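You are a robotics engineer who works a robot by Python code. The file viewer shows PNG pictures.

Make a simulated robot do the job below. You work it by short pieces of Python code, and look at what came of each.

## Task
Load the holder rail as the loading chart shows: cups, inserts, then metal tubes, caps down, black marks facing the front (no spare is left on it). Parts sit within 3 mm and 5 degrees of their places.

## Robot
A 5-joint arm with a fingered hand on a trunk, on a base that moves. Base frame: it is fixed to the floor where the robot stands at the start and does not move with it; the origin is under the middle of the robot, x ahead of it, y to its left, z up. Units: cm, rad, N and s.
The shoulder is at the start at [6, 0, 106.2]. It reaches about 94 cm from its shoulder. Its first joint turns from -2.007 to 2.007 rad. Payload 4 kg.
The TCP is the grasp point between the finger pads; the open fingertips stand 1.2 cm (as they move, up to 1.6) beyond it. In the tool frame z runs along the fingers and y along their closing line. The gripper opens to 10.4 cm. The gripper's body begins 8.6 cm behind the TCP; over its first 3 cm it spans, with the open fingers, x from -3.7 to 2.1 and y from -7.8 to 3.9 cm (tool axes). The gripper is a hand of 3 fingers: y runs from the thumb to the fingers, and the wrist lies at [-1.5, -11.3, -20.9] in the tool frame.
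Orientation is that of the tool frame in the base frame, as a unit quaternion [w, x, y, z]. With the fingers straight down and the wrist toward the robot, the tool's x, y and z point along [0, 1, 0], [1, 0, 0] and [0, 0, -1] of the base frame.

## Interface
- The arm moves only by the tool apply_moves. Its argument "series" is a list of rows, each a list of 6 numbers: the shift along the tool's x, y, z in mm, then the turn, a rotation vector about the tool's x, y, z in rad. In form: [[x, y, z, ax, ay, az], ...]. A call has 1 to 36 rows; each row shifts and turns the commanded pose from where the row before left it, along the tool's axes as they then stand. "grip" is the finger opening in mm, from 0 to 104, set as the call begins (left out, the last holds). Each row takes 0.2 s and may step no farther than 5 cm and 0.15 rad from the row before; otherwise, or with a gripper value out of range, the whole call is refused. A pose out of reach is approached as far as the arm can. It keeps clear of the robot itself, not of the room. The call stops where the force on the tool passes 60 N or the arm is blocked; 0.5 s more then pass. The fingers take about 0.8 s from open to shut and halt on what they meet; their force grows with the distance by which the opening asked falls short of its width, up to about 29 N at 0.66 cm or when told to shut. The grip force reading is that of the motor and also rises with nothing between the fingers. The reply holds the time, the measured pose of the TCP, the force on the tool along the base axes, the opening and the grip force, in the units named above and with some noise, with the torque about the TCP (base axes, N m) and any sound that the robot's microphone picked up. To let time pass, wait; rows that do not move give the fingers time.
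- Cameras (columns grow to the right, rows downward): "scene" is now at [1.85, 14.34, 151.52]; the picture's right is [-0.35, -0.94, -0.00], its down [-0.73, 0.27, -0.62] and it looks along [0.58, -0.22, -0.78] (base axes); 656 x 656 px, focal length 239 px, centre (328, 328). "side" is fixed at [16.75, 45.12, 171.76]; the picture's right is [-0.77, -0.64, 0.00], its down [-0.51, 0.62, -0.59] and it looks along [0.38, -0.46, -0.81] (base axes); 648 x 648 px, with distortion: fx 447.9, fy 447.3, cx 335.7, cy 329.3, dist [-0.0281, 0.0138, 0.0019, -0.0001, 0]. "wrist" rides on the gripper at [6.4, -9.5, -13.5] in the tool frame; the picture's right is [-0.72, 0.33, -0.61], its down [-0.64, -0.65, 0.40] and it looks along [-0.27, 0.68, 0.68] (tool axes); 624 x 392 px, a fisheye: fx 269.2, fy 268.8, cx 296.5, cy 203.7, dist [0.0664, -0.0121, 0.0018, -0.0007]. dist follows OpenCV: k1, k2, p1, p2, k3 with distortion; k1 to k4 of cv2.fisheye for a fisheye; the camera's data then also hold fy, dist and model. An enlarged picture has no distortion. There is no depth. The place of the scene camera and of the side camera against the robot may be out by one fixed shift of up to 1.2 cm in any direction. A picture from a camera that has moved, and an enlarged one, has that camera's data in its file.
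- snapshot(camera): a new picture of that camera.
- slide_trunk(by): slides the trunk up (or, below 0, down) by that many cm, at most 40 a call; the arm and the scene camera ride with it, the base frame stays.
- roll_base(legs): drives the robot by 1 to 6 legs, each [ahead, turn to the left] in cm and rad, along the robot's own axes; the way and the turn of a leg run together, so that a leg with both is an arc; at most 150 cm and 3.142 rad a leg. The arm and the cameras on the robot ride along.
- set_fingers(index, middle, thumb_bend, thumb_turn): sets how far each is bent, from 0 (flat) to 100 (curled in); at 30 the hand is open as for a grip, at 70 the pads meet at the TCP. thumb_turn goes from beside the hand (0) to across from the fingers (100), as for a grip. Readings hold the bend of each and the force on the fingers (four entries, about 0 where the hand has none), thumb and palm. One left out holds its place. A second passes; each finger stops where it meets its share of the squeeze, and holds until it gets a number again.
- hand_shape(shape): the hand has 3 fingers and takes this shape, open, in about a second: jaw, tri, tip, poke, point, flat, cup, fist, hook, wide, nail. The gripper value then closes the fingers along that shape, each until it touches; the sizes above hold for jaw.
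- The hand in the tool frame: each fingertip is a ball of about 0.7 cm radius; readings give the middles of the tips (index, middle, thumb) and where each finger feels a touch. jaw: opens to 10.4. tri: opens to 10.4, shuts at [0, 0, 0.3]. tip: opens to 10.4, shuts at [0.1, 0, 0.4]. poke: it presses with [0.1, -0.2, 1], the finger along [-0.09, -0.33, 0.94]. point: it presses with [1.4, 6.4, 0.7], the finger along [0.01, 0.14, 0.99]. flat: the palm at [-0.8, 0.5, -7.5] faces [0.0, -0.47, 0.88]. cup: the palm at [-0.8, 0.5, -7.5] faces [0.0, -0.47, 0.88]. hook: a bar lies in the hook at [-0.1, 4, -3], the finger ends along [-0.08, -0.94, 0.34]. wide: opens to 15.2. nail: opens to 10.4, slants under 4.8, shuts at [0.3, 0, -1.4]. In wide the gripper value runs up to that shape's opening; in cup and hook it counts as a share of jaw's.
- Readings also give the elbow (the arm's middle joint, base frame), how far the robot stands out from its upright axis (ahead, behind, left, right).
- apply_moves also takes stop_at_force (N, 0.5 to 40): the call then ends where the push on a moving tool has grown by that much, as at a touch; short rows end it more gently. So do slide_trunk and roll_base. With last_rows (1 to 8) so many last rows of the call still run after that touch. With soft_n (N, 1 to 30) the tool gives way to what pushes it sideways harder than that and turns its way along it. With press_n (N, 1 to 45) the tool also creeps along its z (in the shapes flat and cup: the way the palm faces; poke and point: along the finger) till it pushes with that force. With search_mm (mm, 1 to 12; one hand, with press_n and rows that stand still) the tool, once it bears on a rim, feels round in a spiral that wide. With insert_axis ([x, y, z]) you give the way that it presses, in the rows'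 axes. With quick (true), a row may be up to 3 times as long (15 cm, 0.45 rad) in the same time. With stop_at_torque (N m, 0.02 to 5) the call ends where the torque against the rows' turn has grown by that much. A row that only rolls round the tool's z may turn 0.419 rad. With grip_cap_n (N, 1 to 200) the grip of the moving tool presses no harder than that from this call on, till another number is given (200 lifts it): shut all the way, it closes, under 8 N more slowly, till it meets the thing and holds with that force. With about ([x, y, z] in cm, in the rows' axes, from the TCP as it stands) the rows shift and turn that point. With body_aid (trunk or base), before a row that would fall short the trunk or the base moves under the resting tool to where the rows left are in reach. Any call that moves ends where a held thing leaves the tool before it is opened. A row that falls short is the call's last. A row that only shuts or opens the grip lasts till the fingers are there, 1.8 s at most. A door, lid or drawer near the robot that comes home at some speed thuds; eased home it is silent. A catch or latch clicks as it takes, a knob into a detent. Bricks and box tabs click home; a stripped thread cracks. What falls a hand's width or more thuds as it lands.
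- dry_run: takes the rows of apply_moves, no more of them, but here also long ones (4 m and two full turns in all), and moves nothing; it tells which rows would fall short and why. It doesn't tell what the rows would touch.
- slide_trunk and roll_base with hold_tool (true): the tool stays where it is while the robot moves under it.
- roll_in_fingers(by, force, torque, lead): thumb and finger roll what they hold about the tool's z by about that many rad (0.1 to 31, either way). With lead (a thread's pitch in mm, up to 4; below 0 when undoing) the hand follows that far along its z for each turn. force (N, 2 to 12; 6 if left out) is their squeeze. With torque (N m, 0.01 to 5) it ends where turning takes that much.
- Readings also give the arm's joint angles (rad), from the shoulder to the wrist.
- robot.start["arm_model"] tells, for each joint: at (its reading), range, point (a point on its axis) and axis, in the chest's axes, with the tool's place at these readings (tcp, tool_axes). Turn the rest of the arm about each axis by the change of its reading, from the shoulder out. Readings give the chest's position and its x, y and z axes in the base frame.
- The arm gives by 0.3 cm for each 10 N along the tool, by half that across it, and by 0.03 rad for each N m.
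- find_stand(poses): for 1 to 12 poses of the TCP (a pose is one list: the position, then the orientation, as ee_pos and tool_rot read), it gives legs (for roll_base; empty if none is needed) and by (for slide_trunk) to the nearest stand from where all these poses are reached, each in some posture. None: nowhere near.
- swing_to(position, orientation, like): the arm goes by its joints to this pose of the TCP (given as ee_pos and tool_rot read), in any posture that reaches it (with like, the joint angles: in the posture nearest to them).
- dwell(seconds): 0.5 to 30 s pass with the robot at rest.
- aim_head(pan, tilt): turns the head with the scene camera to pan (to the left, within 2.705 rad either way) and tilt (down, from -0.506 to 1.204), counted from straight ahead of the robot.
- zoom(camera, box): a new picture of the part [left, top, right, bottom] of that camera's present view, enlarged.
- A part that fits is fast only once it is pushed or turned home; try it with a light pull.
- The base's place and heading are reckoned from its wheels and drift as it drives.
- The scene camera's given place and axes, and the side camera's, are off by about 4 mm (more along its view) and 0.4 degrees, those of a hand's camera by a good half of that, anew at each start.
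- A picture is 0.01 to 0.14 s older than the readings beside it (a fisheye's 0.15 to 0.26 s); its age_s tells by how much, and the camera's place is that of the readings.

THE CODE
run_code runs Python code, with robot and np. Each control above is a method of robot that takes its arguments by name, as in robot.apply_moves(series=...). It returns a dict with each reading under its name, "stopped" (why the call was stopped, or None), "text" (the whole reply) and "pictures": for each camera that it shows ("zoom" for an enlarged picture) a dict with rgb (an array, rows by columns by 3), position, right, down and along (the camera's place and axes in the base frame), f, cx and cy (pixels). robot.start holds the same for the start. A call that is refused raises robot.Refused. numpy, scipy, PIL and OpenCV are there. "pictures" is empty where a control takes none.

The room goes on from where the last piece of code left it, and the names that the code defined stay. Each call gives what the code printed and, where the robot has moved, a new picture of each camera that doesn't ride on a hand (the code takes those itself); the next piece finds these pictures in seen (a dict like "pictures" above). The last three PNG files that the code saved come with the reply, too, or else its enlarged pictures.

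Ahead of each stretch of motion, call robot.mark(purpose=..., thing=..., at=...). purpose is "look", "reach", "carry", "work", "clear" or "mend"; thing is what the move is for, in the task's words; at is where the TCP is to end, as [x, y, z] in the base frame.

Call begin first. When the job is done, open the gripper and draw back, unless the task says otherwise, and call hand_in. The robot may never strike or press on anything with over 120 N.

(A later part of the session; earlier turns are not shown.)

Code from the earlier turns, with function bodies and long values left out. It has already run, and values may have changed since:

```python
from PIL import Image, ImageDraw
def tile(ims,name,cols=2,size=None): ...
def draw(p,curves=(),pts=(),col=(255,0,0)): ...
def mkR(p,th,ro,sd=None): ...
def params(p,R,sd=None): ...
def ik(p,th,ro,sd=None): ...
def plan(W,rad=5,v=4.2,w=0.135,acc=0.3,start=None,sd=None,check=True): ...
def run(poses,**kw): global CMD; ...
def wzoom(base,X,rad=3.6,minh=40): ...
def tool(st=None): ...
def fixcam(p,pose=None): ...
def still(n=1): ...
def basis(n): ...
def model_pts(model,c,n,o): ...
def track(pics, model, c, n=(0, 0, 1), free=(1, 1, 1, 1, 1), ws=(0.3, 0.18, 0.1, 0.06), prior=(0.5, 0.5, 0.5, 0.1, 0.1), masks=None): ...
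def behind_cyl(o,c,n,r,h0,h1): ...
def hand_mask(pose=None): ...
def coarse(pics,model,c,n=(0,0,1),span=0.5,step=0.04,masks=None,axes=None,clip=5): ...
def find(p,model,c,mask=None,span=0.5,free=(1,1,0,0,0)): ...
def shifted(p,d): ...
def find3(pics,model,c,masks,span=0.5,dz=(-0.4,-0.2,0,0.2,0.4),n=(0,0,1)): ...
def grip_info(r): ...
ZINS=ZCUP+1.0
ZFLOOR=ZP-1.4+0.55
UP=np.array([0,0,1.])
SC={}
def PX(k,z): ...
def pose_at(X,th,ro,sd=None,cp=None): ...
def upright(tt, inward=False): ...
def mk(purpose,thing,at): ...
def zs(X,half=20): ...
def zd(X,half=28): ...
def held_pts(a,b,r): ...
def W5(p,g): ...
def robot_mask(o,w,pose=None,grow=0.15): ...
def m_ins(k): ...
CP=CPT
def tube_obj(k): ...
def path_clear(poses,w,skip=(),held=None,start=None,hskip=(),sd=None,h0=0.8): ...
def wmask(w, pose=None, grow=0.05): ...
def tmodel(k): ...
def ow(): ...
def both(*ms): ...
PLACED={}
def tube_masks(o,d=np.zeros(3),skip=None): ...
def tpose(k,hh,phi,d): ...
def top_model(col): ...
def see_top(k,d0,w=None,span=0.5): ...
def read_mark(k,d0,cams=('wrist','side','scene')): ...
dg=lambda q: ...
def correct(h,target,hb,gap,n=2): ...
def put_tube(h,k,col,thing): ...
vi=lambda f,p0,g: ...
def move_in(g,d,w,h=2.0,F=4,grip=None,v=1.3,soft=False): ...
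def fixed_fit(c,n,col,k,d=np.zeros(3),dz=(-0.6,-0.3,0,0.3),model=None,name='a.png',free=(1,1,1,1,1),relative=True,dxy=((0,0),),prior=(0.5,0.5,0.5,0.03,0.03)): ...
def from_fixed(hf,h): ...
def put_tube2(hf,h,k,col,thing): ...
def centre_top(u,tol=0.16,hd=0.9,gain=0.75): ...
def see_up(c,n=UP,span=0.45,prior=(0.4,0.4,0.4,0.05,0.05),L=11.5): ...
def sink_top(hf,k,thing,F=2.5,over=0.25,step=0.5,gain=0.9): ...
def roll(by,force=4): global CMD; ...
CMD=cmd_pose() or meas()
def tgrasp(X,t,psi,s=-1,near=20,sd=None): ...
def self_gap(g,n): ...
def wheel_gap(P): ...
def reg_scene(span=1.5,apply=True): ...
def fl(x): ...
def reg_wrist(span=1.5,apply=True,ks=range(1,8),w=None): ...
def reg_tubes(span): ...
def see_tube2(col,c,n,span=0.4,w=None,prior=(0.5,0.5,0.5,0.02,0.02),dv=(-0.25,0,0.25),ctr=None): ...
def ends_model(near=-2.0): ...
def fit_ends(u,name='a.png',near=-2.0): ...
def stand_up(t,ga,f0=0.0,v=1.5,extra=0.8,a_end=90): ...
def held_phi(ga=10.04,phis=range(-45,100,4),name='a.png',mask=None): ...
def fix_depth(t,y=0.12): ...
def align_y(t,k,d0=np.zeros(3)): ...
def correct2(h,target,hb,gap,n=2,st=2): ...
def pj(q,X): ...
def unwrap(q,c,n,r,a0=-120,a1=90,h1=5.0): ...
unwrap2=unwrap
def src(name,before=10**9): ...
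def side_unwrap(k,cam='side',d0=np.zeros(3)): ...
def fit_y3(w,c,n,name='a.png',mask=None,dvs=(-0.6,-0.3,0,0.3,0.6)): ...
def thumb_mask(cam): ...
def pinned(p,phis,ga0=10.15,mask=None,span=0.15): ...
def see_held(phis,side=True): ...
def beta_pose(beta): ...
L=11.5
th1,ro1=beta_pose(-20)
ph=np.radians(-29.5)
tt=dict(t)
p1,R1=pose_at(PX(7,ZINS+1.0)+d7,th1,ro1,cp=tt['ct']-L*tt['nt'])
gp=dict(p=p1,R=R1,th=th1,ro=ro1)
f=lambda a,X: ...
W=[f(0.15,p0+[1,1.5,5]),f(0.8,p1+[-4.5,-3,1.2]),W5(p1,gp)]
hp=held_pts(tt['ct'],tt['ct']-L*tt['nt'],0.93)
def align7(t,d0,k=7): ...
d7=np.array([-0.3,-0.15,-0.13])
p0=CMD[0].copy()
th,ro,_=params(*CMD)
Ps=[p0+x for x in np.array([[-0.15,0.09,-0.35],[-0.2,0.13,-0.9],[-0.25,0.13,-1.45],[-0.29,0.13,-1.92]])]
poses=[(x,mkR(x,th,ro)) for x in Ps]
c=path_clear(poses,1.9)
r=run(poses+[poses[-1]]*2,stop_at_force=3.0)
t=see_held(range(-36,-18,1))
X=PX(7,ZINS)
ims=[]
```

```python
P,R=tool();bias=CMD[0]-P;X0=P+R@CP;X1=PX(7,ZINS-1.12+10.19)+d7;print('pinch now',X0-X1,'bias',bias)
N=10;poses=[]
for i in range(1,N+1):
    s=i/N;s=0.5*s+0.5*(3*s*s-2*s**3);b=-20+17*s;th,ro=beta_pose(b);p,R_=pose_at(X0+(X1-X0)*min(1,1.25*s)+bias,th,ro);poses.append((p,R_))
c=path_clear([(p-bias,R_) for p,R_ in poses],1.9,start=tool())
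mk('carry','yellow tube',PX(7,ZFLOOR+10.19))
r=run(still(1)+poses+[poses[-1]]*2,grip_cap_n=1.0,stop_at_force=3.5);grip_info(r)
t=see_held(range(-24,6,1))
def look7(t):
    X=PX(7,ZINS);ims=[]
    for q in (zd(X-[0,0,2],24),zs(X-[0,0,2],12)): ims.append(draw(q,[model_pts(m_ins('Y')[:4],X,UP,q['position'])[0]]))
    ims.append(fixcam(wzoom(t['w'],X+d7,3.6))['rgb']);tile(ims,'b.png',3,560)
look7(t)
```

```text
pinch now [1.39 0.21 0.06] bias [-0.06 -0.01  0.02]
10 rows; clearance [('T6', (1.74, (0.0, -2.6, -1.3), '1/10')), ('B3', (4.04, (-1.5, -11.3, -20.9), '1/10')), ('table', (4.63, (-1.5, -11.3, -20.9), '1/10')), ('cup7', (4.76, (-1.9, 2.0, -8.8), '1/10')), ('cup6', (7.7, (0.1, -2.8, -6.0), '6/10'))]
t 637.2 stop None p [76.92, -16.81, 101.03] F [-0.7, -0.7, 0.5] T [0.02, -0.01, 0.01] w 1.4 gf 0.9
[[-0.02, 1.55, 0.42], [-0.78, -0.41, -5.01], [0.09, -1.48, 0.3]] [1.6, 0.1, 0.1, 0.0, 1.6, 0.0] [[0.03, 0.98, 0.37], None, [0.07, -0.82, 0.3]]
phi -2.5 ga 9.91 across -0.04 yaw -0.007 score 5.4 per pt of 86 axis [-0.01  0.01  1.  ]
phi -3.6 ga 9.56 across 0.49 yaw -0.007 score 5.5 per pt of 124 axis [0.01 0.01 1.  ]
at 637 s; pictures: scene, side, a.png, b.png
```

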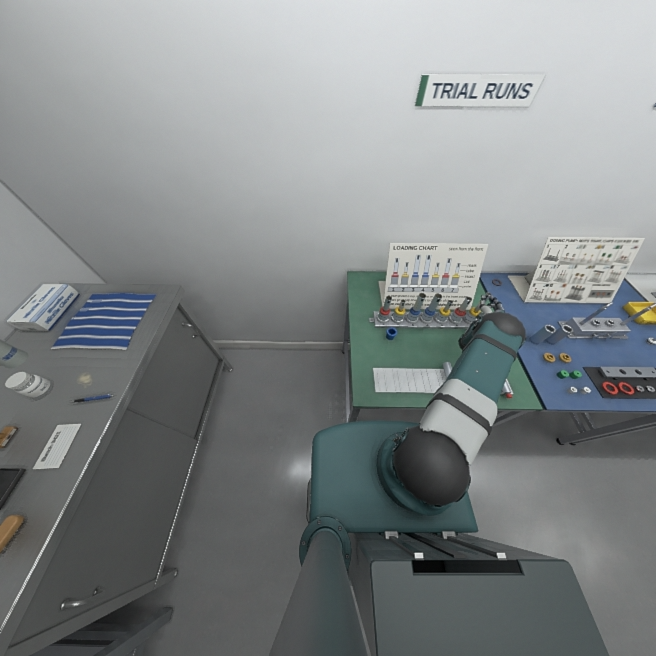

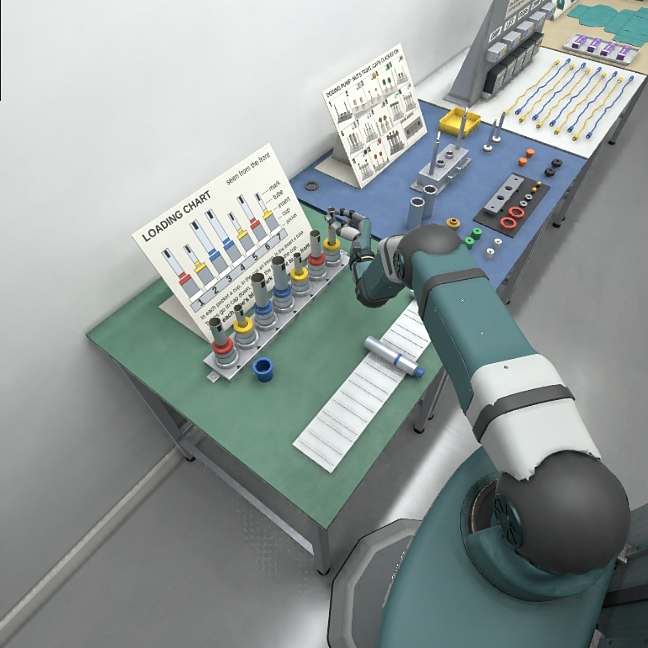

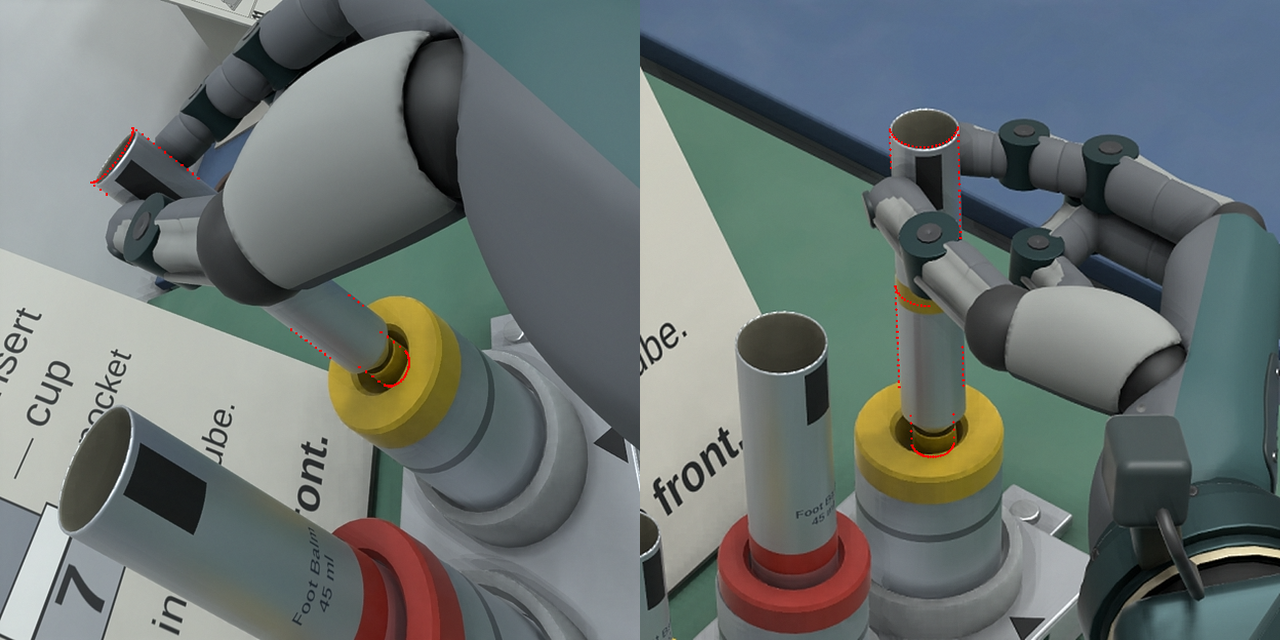

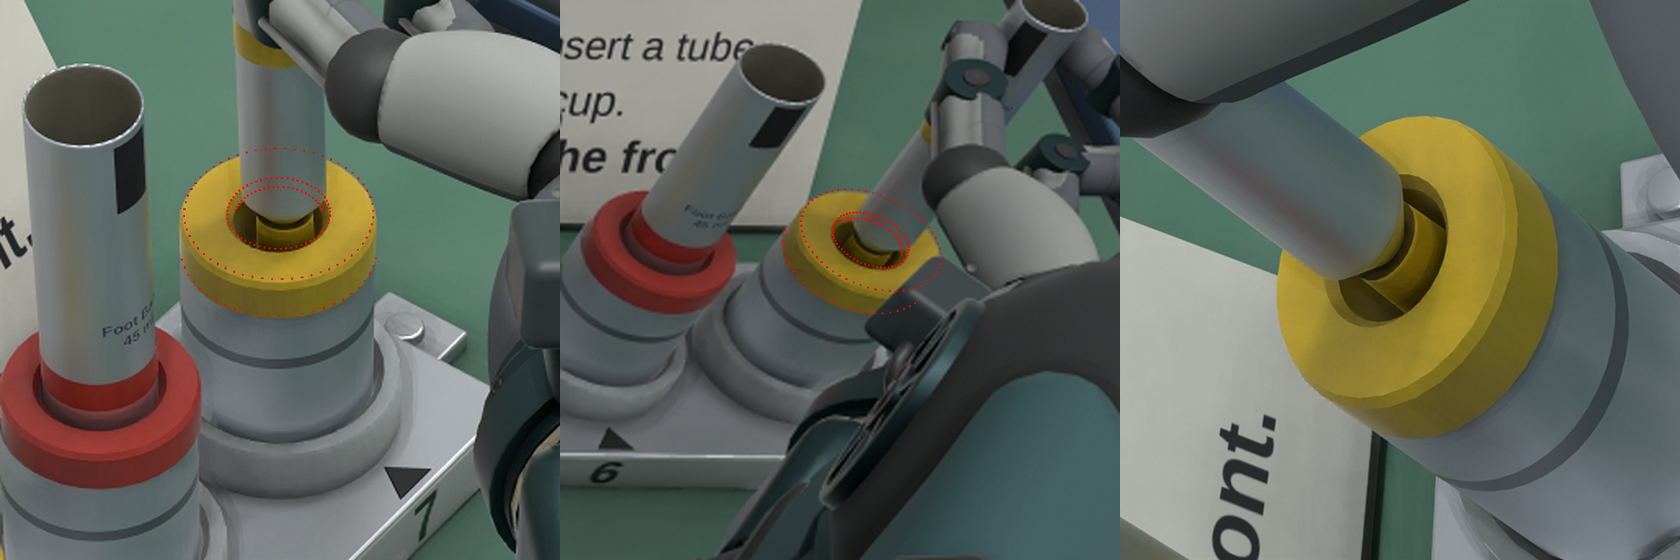

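```python
t=fix_depth(held_phi(ga=10.19,phis=range(-8,4,2),name='b.png'),y=0.06)
h=align_y(t,7,d7);print(h['c']-PX(7,ZINS+11.5),h['f']['c']-PX(7,ZINS+11.5))
```

```text
held: dir [0.99 0.05 0.12] phi -7.0 from cap 10.11 axis beyond tips 0.14, y 0.20 103 223
world axis [ 0.07 -0.04  1.  ]
held: dir [0.99 0.05 0.12] phi -7.0 from cap 10.04 axis beyond tips -0.12, y 0.02 103 223
wrist: d [-0.33 -0.26 -0.26] 168 260 axis [ 0.07 -0.04  1.  ] err [ 0.89 -0.5   0.8 ]
   side insert off [-0.02  0.07  0.  ] 99 tube seen off [0.16 0.04 0.08] view [ 0.48 -0.58 -0.66]
   scene insert off [-0.07  0.09  0.  ] 64 tube seen off [ 0.04  0.04 -0.  ] view [ 0.59 -0.5  -0.64]
fixed: axis [ 0.07 -0.05  1.  ] 245 446 err [ 0.42 -0.22  1.1 ]
[-0.05 -0.01 -0.84] [ 0.34 -0.32 -1.13]
at 637 s; pictures: b.png, a.png
```

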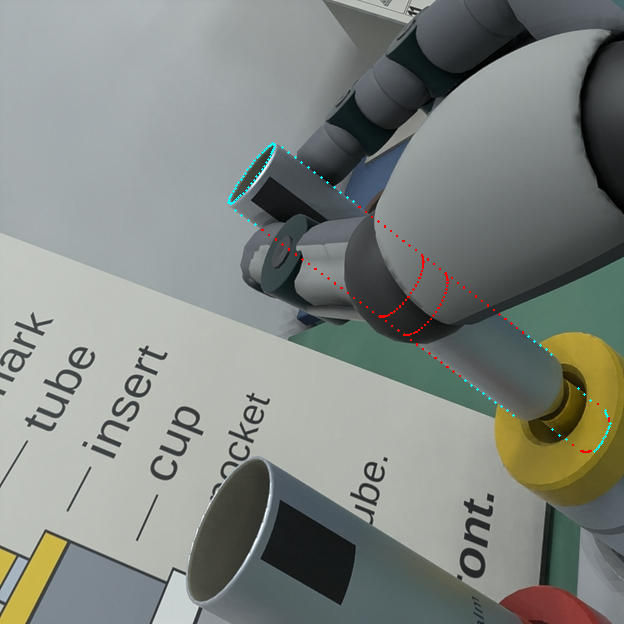

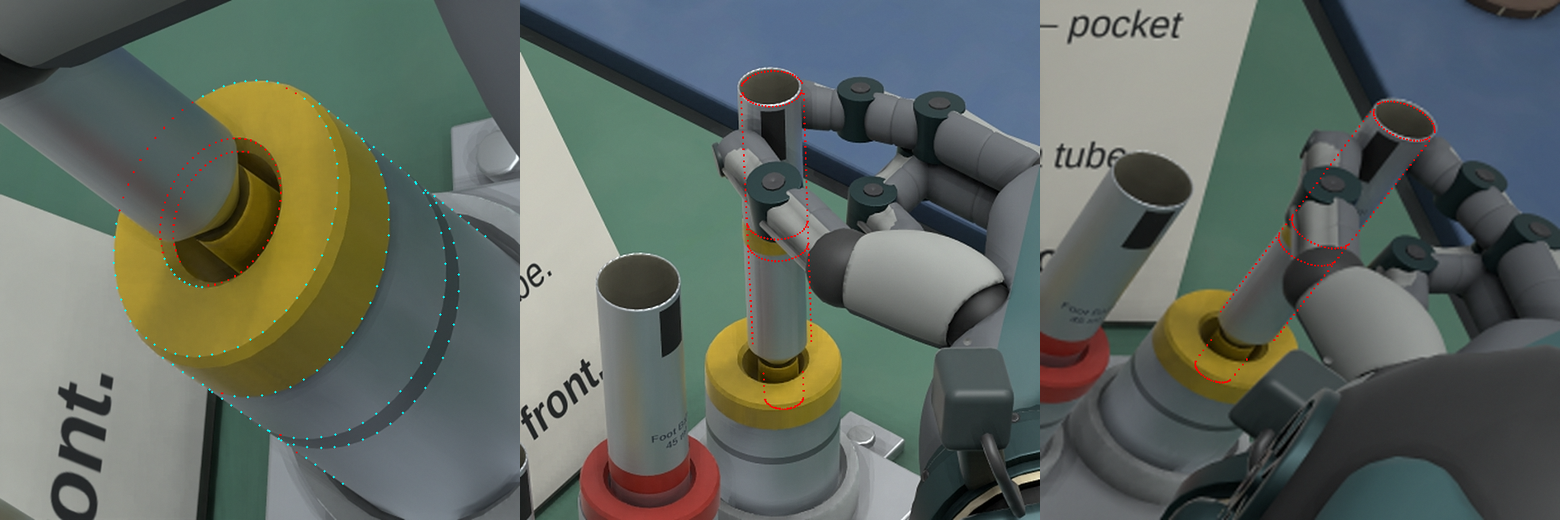

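```python
P,R=tool();X0=CMD[0]+CMD[1]@CP;dep=4.55;poses=[]
for dz in [0.15,0.5]+list(np.linspace(0.95,dep+0.3,9)):
    s=min(1,dz/0.5);th,ro=beta_pose(-3-1.3*s);poses.append(pose_at(X0+[0.04*s,-0.08*s,-dz],th,ro))
bias=CMD[0]-P;c=path_clear([(p-bias-d7,R_) for p,R_ in poses],1.9,start=(P-d7,R));z0=P[2]
if c>0.6:
    r=run(poses,stop_at_force=2.8,grip_cap_n=3);grip_info(r);print('went down %.2f of %.2f'%(z0-tool()[0][2],dep))
    r=None
    q=zd(PX(7,95),26);q2=zs(PX(7,95),13);c=PX(7,ZFLOOR+11.5)
    tile([draw(x,[model_pts(top_model('Y'),c,UP,x['position'])[0],model_pts(m_ins('Y')[:4],PX(7,ZINS),UP,x['position'])[0]]) for x in (q,q2)],'a.png',2,640)
```

```text
11 rows; clearance [('T6', (1.94, (0.0, -2.6, -1.3), '3/11')), ('cup7', (2.31, (-1.0, 0.4, -3.0), '11/11')), ('B3', (3.17, (-1.5, -11.3, -20.9), '11/11')), ('cup6', (3.46, (0.0, -2.6, -1.3), '11/11'))]
t 640.1 stop None p [76.73, -16.84, 96.18] F [0.4, -0.4, 1.2] T [0.03, -0.03, 0.02] w 1.24 gf 3.2
[[0.11, 1.36, 0.39], [-0.84, -0.38, -5.26], [0.11, -1.41, 0.25]] [2.2, 0.0, 0.0, 0.0, 2.4, 0.0] [[0.05, 1.07, 0.36], None, [0.15, -0.67, 0.34]]
went down 4.79 of 4.55
at 640 s; pictures: scene, side, a.png
```

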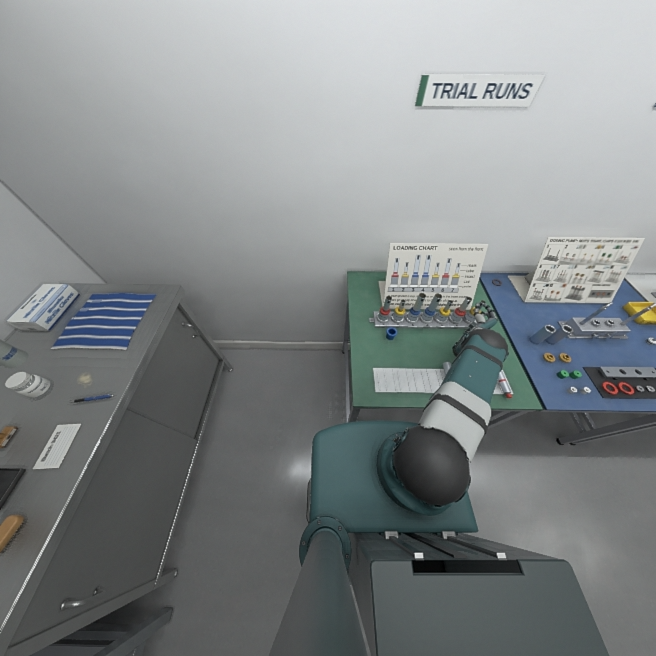

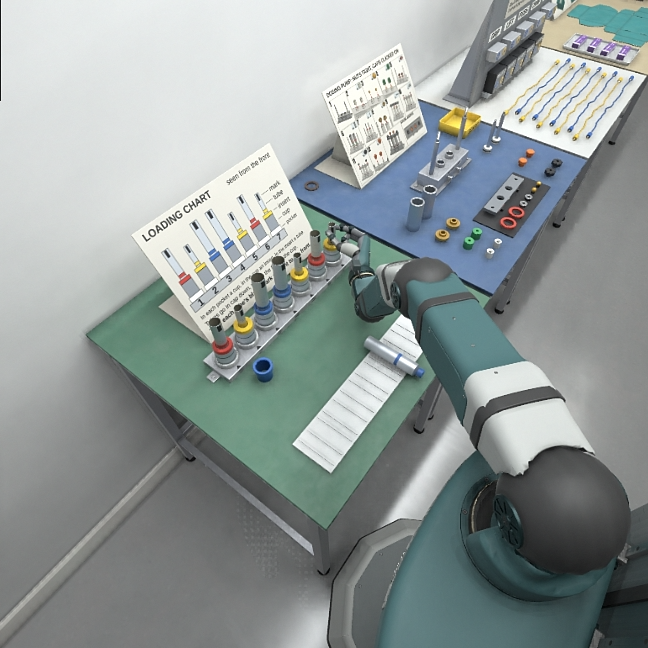

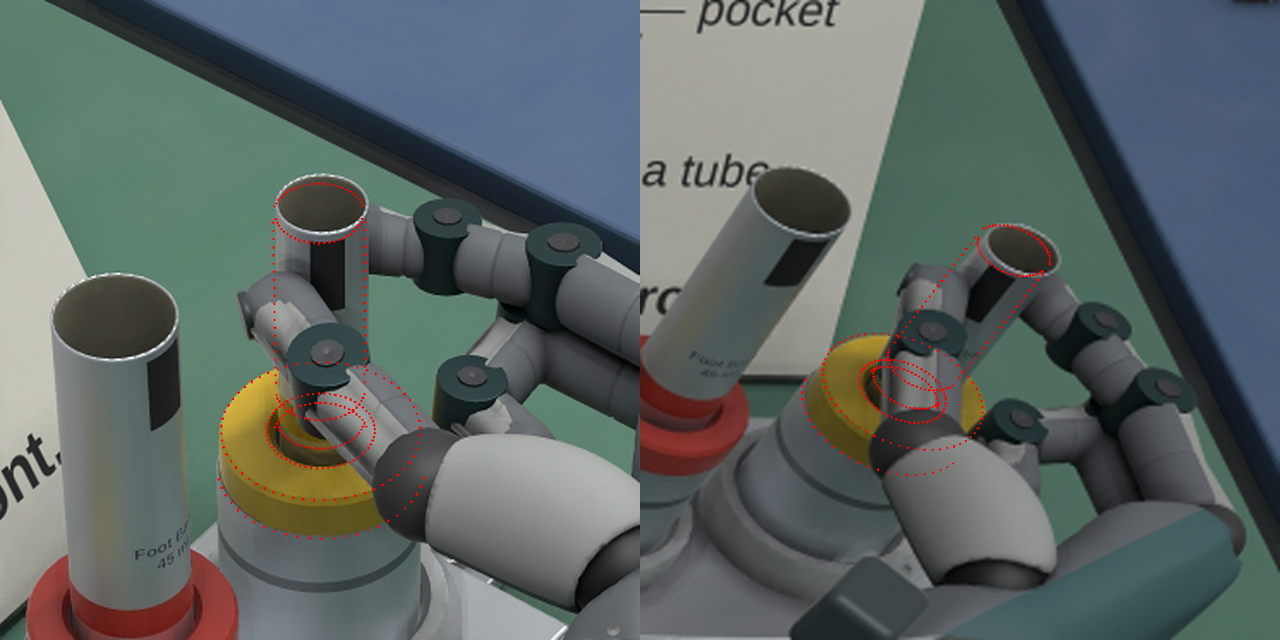

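```python
PLACED[7]='Y';SC['T7']=tube_obj(7)
Image.fromarray(np.vstack([side_unwrap(7,'side',d7),side_unwrap(7,'scene',d7)])).save('a.png')
u=see_top(7,d7);Image.fromarray(np.vstack([side_unwrap(7,'side',d7),side_unwrap(7,'scene',d7),unwrap2(fixcam(wzoom(u['w'],u['c']-[0,0,3],3.2)),u['c'],u['n'],0.928)])).save('a.png')
dT=np.array([-0.1,-0.1,-0.02])
W=[tpose(7,a,b,d7+(dT-d7)*s) for a,b,s in [(10.3,5,0.1),(10.7,25,0.3),(10.9,50,0.55),(10.8,74,0.8),(10.6,90,1)]]
poses=plan(W,rad=1.5,v=2.5,acc=0.35)
c=path_clear([(p-d7,R) for p,R in poses],3.3,start=(tool()[0]-d7,tool()[1]))
```

```text
side [ 0.03 -0.12  0.15] [ 0.04 -0.04  1.  ] 77 96
scene [-0.06 -0.15  0.14] [ 0.06 -0.06  1.  ] 78 96
top [-0.26 -0.42 -0.14] [ 0.04 -0.02  1.  ] 65 142 in tool [1.58 0.2  0.58]
side [ 0.03 -0.12  0.15] [ 0.04 -0.04  1.  ] 77 96
scene [-0.06 -0.15  0.14] [ 0.06 -0.06  1.  ] 78 96
18 rows; clearance [('T7', (0.53, (0.0, -2.4, 0.3), '32/32')), ('T6', (1.34, (0.0, -3.2, -1.3), '4/32')), ('cup7', (2.52, (-1.0, 0.4, -3.0), '1/32')), ('cup6', (3.39, (0.0, -3.2, -1.3), '1/32'))]
at 640 s; pictures: a.png
```

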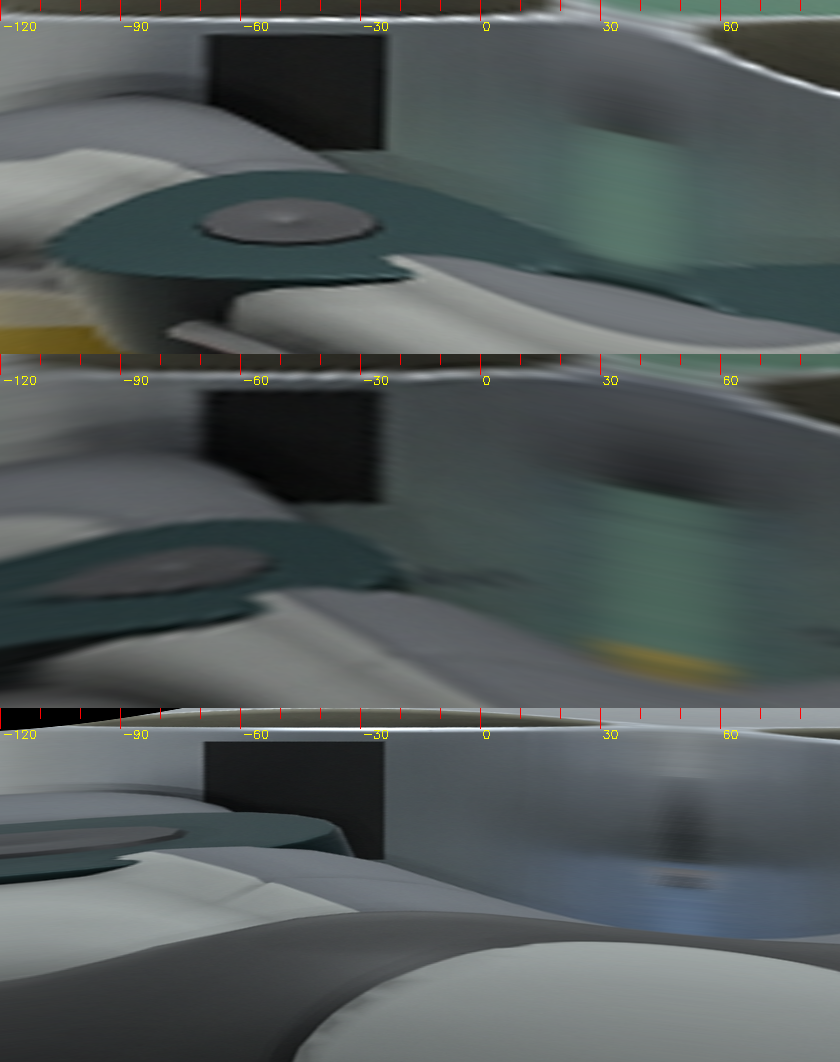

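```python
mk('clear','yellow tube',CMD[0]);r=run(still(1),grip=33)
mk('reach','yellow tube',W[-1][:3]);r=run(poses+[poses[-1]]*2)
o,u=read_mark(7,dT,cams=('wrist','side'));print(o)
print(np.array(side_unwrap(7,'side',dT)).shape)
q=fixcam(wzoom(u['w'],PX(7,ZINS)+dT-[0,0,0.6],3.4));ms=both(behind_cyl(q['position'],u['c'],u['n'],1.0,-7,0.1),hand_mask(),wmask(ow()),*tube_masks(q['position'],dT,skip=7))
v=find3([q],m_ins('Y')[:4]+[('sil',2.2,-4.3,-0.3)],PX(7,ZINS)+dT,[ms],0.6,dz=(-0.3,0,0.3));print('insert',v['c']-PX(7,ZINS),v['good'],v['tot']);Image.fromarray(v['ims'][0]).save('c.png')
```

```text
t 641.2 stop None p [76.72, -16.84, 96.13] F [-0.5, 0.3, 0.0] T [0.0, 0.01, -0.02] w 3.28 gf 0.0
t 645.3 stop None p [77.54, -16.81, 97.37] F [1.1, -0.4, 0.2] T [0.0, 0.01, 0.0] w 3.26 gf 0.1
top [-0.06 -0.39 -0.01] [ 0.03 -0.01  1.  ] 99 142 in tool [-0.16  0.2  -0.56]
wrist edges 3.9 50.5 width 46.6 off front -44.0
   side [ 0.09 -0.04  0.11] 38 88
   (odd width 7.3)side edges 14.6 None width None off front -15.9
{'wrist': -44.0, 'side': -15.9}
side [ 0.11 -0.04  0.11] [ 0.02 -0.    1.  ] 48 96
(354, 840, 3)
insert [-0.22 -0.36 -0.04] 110 210
at 645 s; pictures: scene, side, a.png, b.png, c.png
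```

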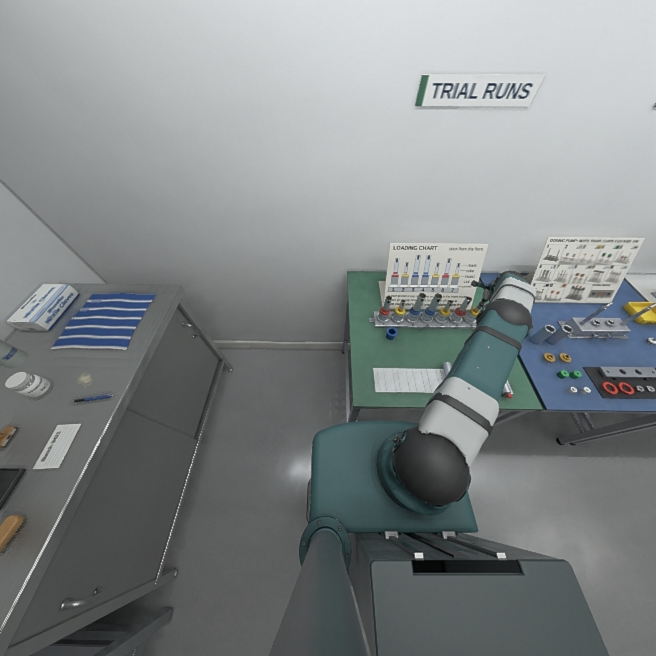

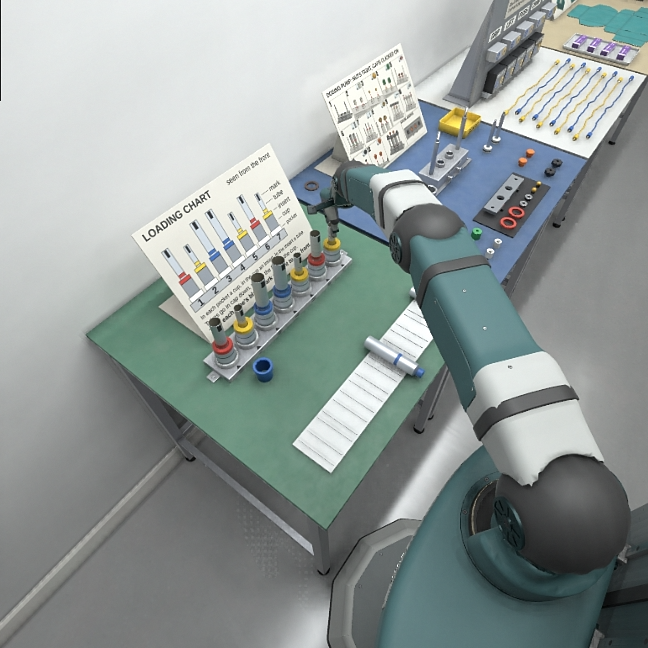

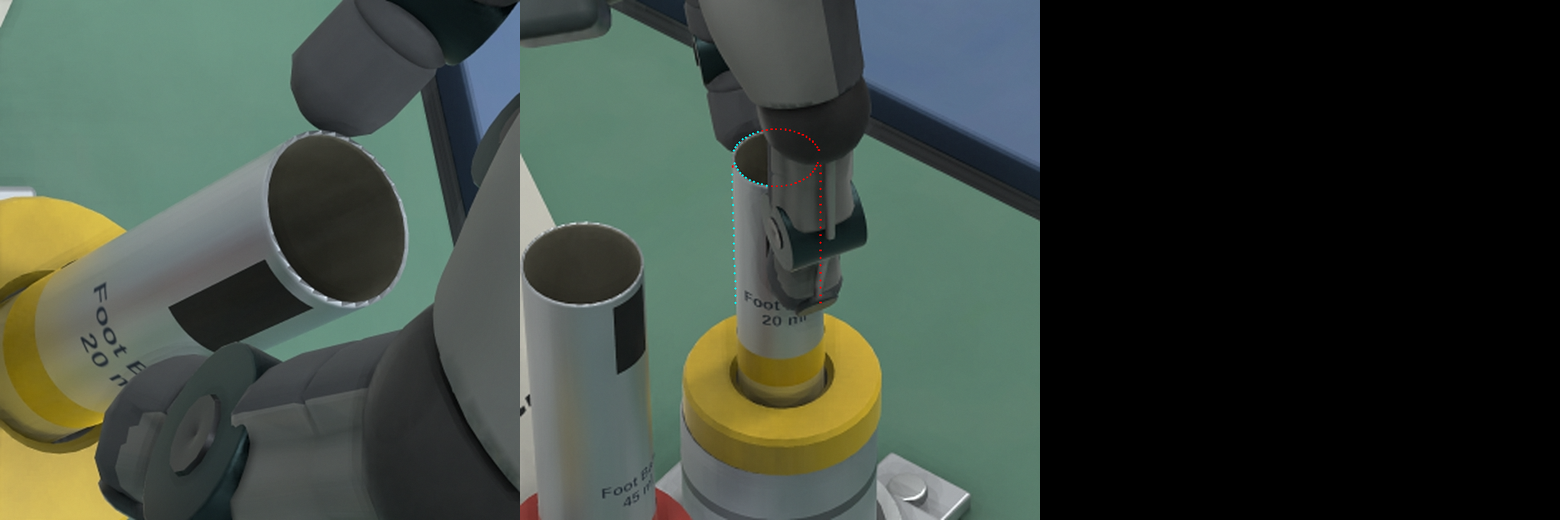

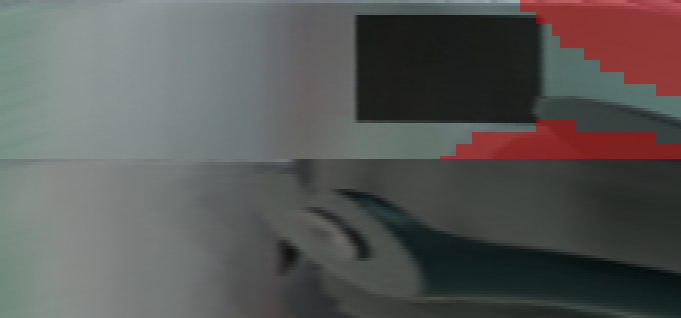

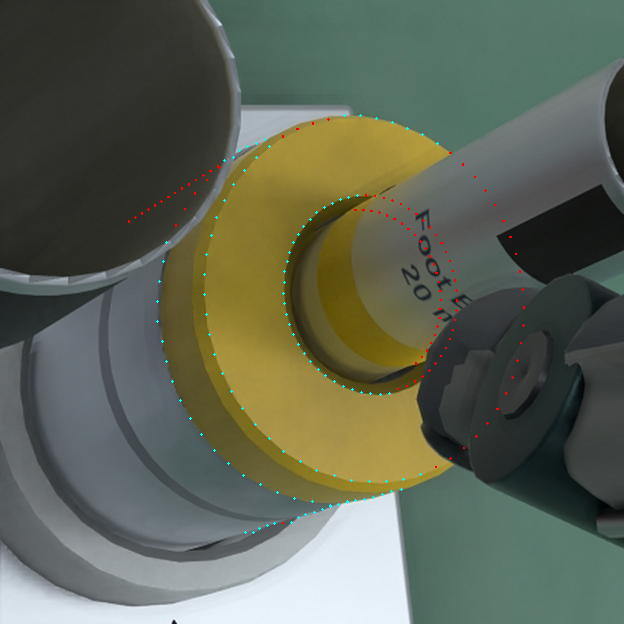

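```python
dT=np.array([-0.17,-0.37,-0.02]);uu=dict(u);uu['c']=PX(7,ZFLOOR+11.5)+dT;P,R=tool();print(R.T@(uu['c']-P))
mk('work','yellow tube',CMD[0]);centre_top(uu)
r=roll(-0.47)
u=see_top(7,dT);q=fixcam(wzoom(u['w'],u['c']-[0,0,3],3.2))
Image.fromarray(np.vstack([unwrap2(q,u['c'],u['n'],0.928),side_unwrap(7,'side',dT)])).save('c.png')
```

```text
[-0.22  0.1  -0.54]
t 645.8 stop None p [77.41, -16.86, 97.4] F [0.1, -0.2, -0.7] T [0.0, 0.01, -0.03] w 3.26 gf 0.1
t 655.0 asked -0.47 rolled -0.454 strokes 3 stop None F [-0.5, -1.7, 0.1] w 2.2
[[-0.09, 1.89, 0.34], [-0.89, -0.33, -4.58], [-0.04, -1.91, 0.4]] [0.0, 0.1, 0.0, 0.0, 0.0, 0.1] None
top [-0.11 -0.51  0.04] [ 0.02 -0.02  1.  ] 102 142 in tool [-0.12  0.23 -0.61]
side [ 0.05 -0.17  0.13] [ 0.02 -0.02  1.  ] 44 96
at 655 s; pictures: scene, side, a.png, c.png
```

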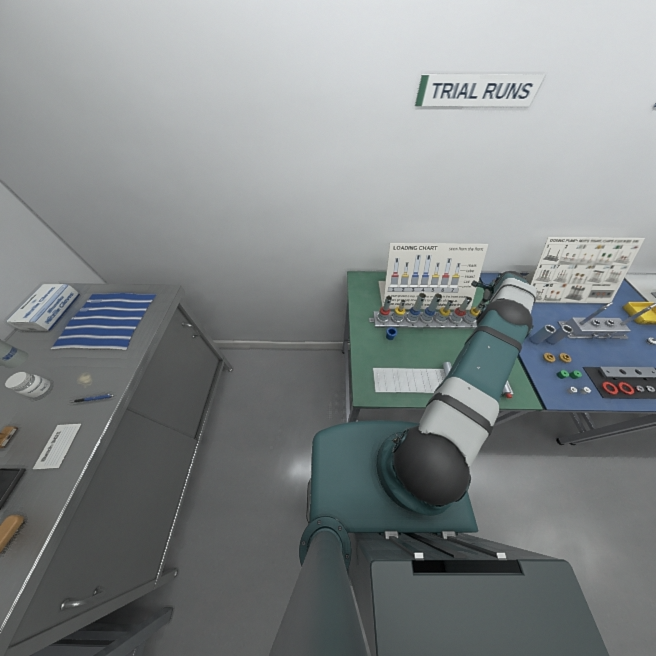

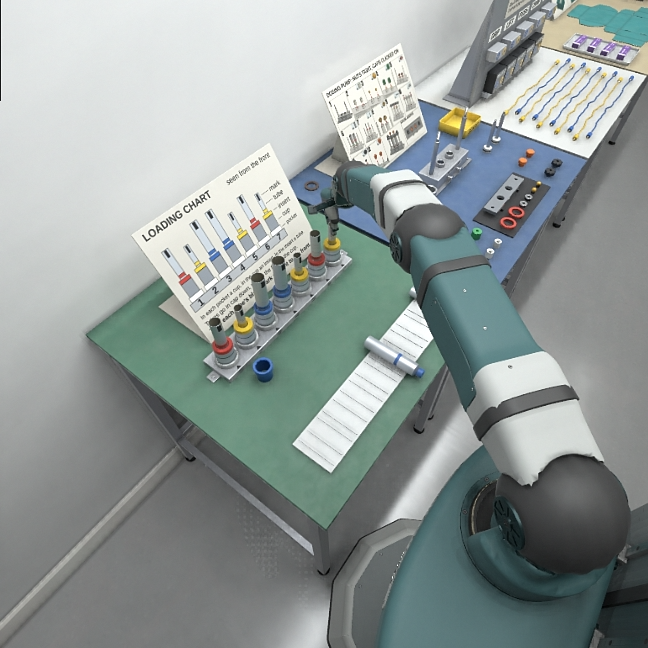

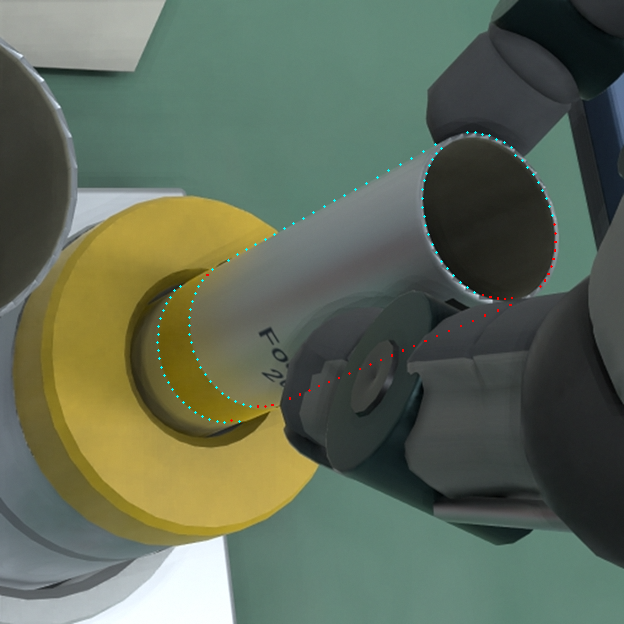

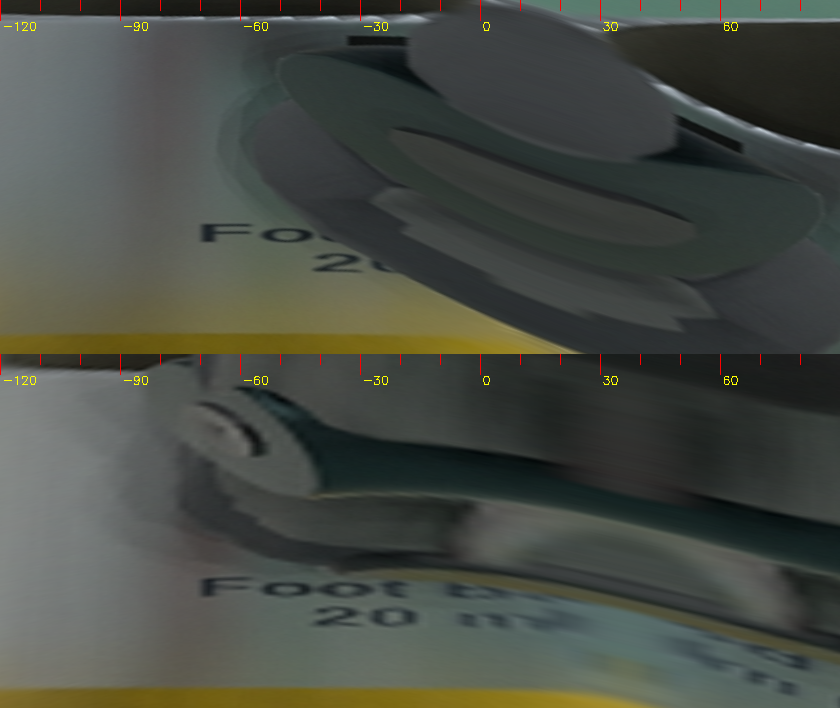

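```python
r=roll(-0.135)
u=see_top(7,dT);q=fixcam(wzoom(u['w'],u['c']-[0,0,3],3.2))
Image.fromarray(np.vstack([unwrap2(q,u['c'],u['n'],0.928),side_unwrap(7,'side',dT)])).save('c.png')
```

```text
t 660.1 asked -0.14 rolled -0.087 strokes 1 stop None F [-0.1, -0.2, 0.4] w 2.14
[[0.07, 2.03, 0.46], [-0.81, -0.33, -4.48], [0.05, -1.89, 0.35]] [0.0, 0.0, 0.0, 0.0, 0.1, 0.0] None
top [-0.21 -0.3   0.  ] [0.01 0.   1.  ] 105 142 in tool [-0.01  0.02 -0.57]
side [ 0.03 -0.04  0.01] [-0.  0.  1.] 46 96
at 660 s; pictures: scene, side, a.png, c.png
```

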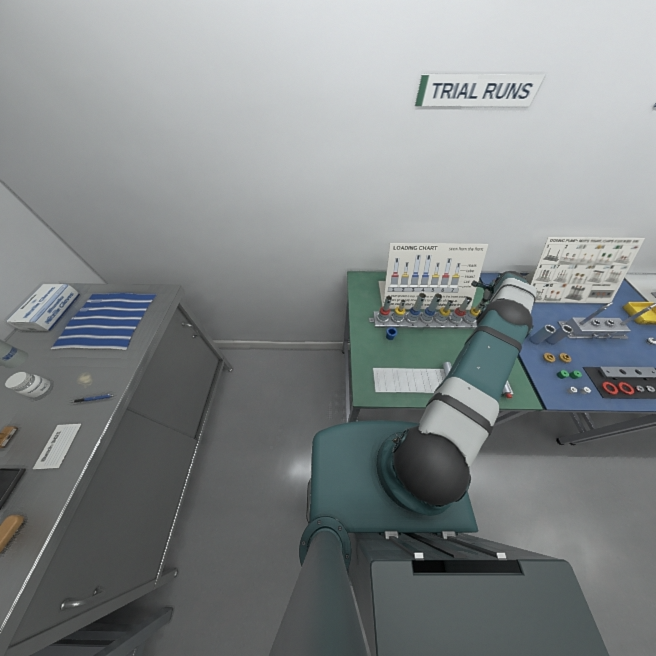

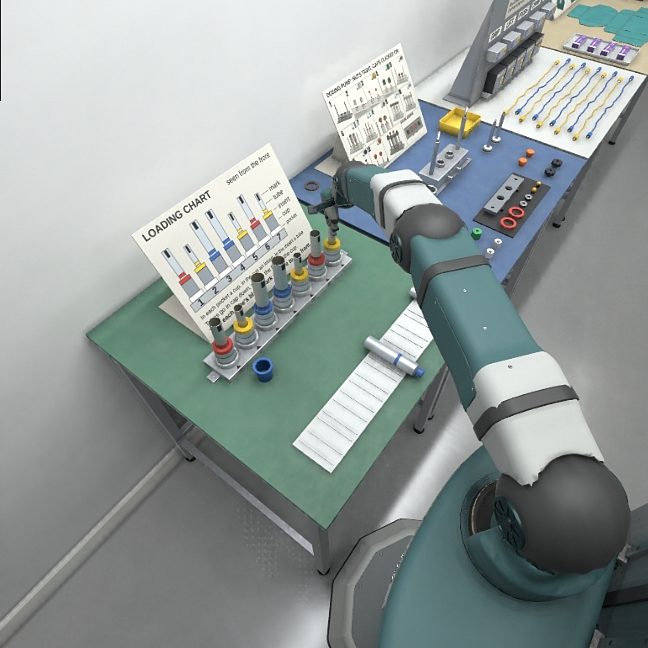

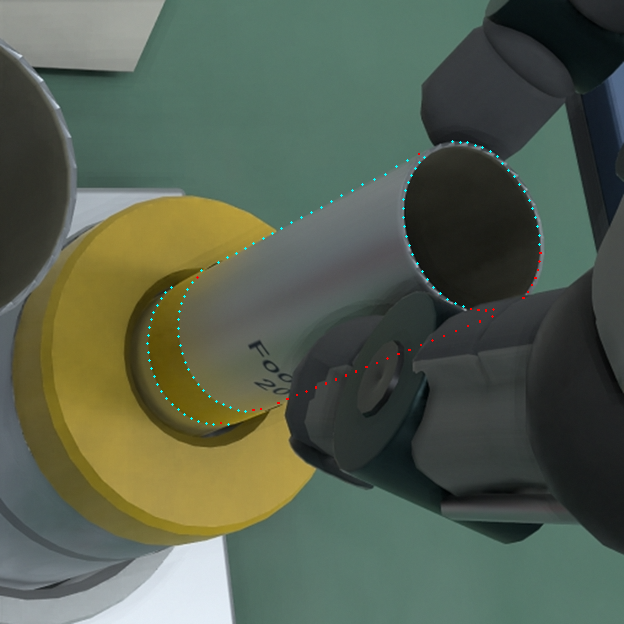

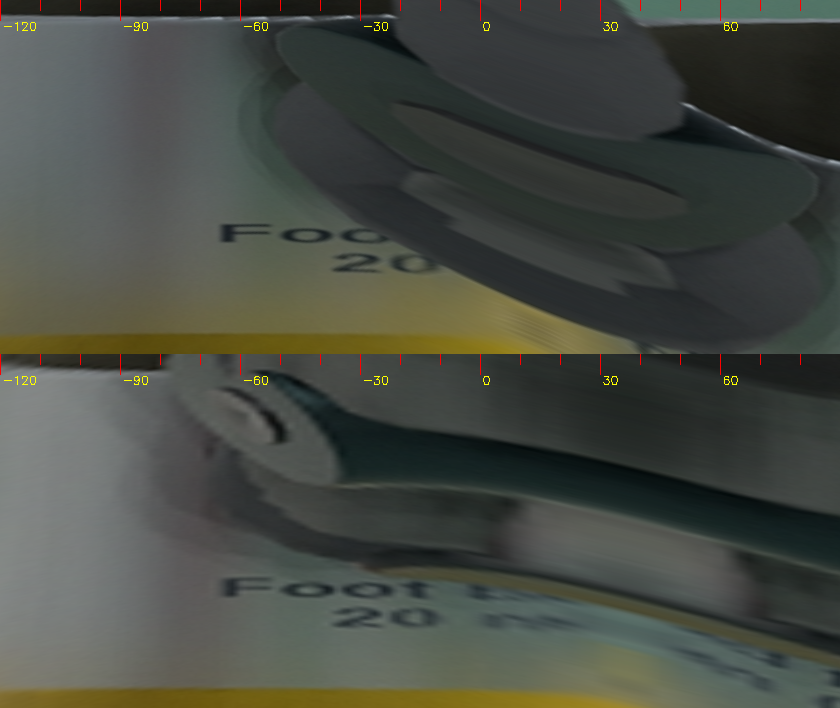

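```python
r=roll(-0.13)
u=see_top(7,dT);q=fixcam(wzoom(u['w'],u['c']-[0,0,3],3.2))
Image.fromarray(np.vstack([unwrap2(q,u['c'],u['n'],0.928),side_unwrap(7,'side',dT)])).save('c.png')
```

```text
t 665.1 asked -0.13 rolled -0.105 strokes 1 stop None F [-0.3, 0.1, 0.5] w 2.17
[[0.1, 1.95, 0.53], [-0.81, -0.33, -4.48], [-0.08, -1.97, 0.28]] [0.0, 0.1, 0.0, 0.0, 0.1, 0.1] None
top [-0.27 -0.39  0.01] [0.01 0.   1.  ] 103 142 in tool [-0.13  0.03 -0.58]
side [-0.06 -0.1   0.05] [-0.    0.01  1.  ] 46 96
at 665 s; pictures: scene, side, a.png, c.png
```

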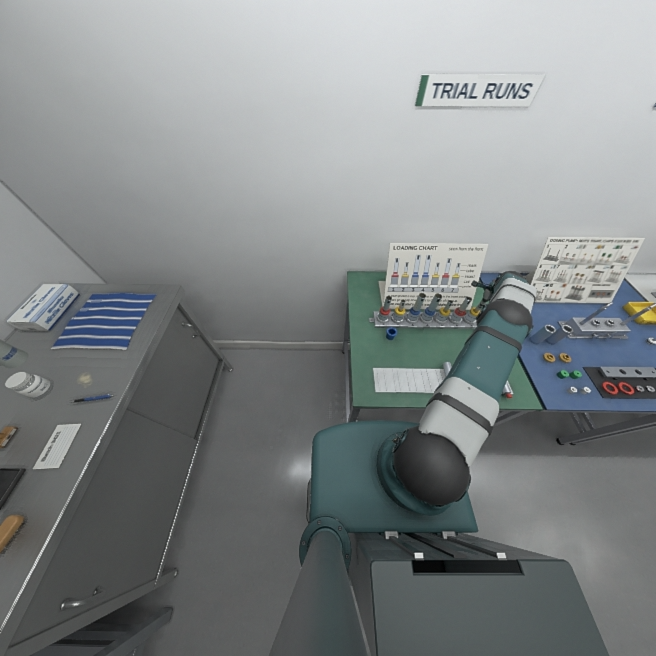

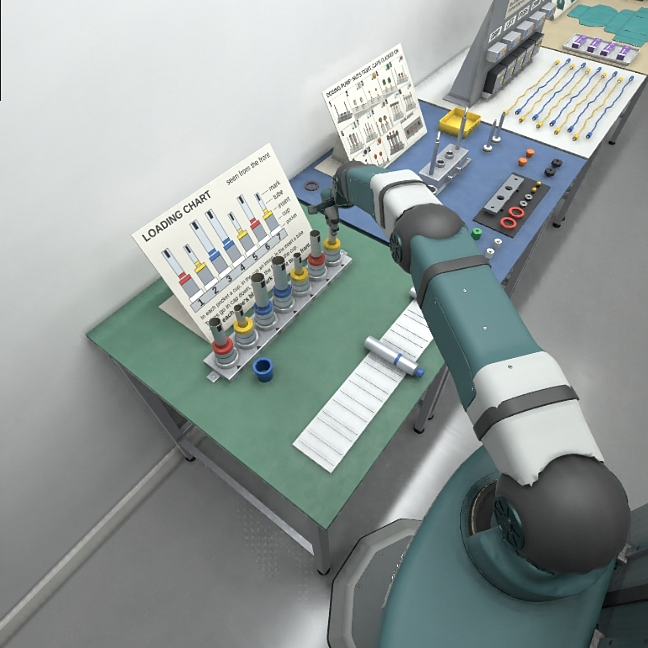

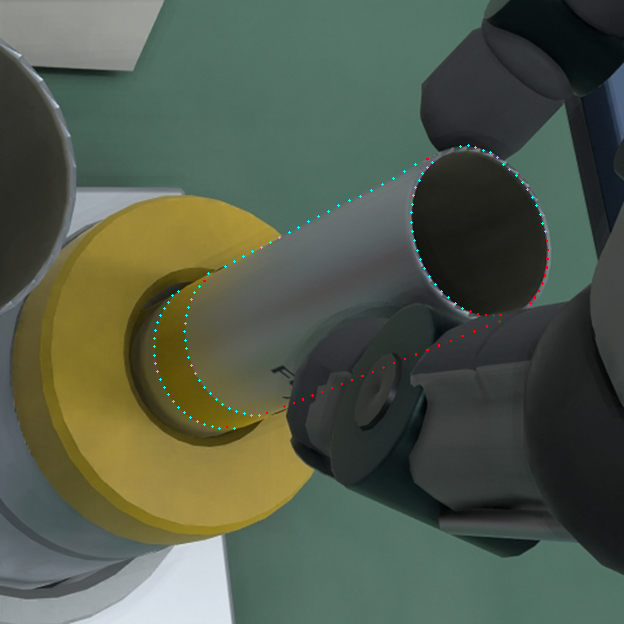

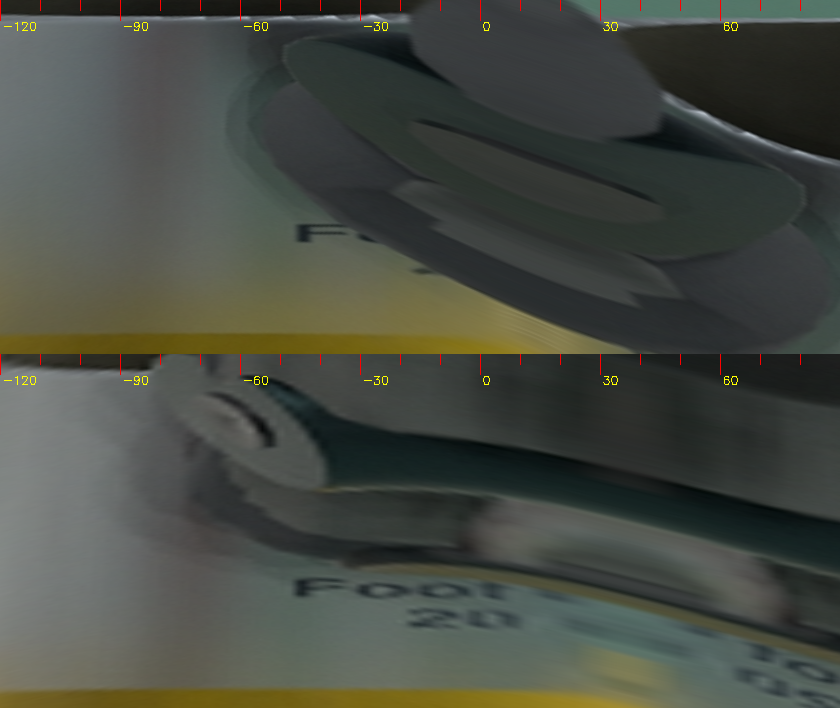

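```python
r=roll(0.17)
u=see_top(7,dT);q=fixcam(wzoom(u['w'],u['c']-[0,0,3],3.2))
Image.fromarray(np.vstack([unwrap2(q,u['c'],u['n'],0.928),side_unwrap(7,'side',dT)])).save('c.png')
```

```text
t 670.0 asked 0.17 rolled 0.14 strokes 1 stop None F [-0.7, -0.5, -0.1] w 1.07
[[0.65, 1.53, 0.51], [-0.9, -0.23, -4.47], [-0.75, -1.84, 0.36]] [0.0, 0.0, 0.0, 0.1, 0.0, 0.0] None
top [-0.26 -0.38 -0.03] [ 0.01 -0.    1.  ] 104 142 in tool [-0.11  0.03 -0.54]
side [-0.06 -0.07  0.05] [0.01 0.   1.  ] 47 96
at 670 s; pictures: scene, side, a.png, c.png
```

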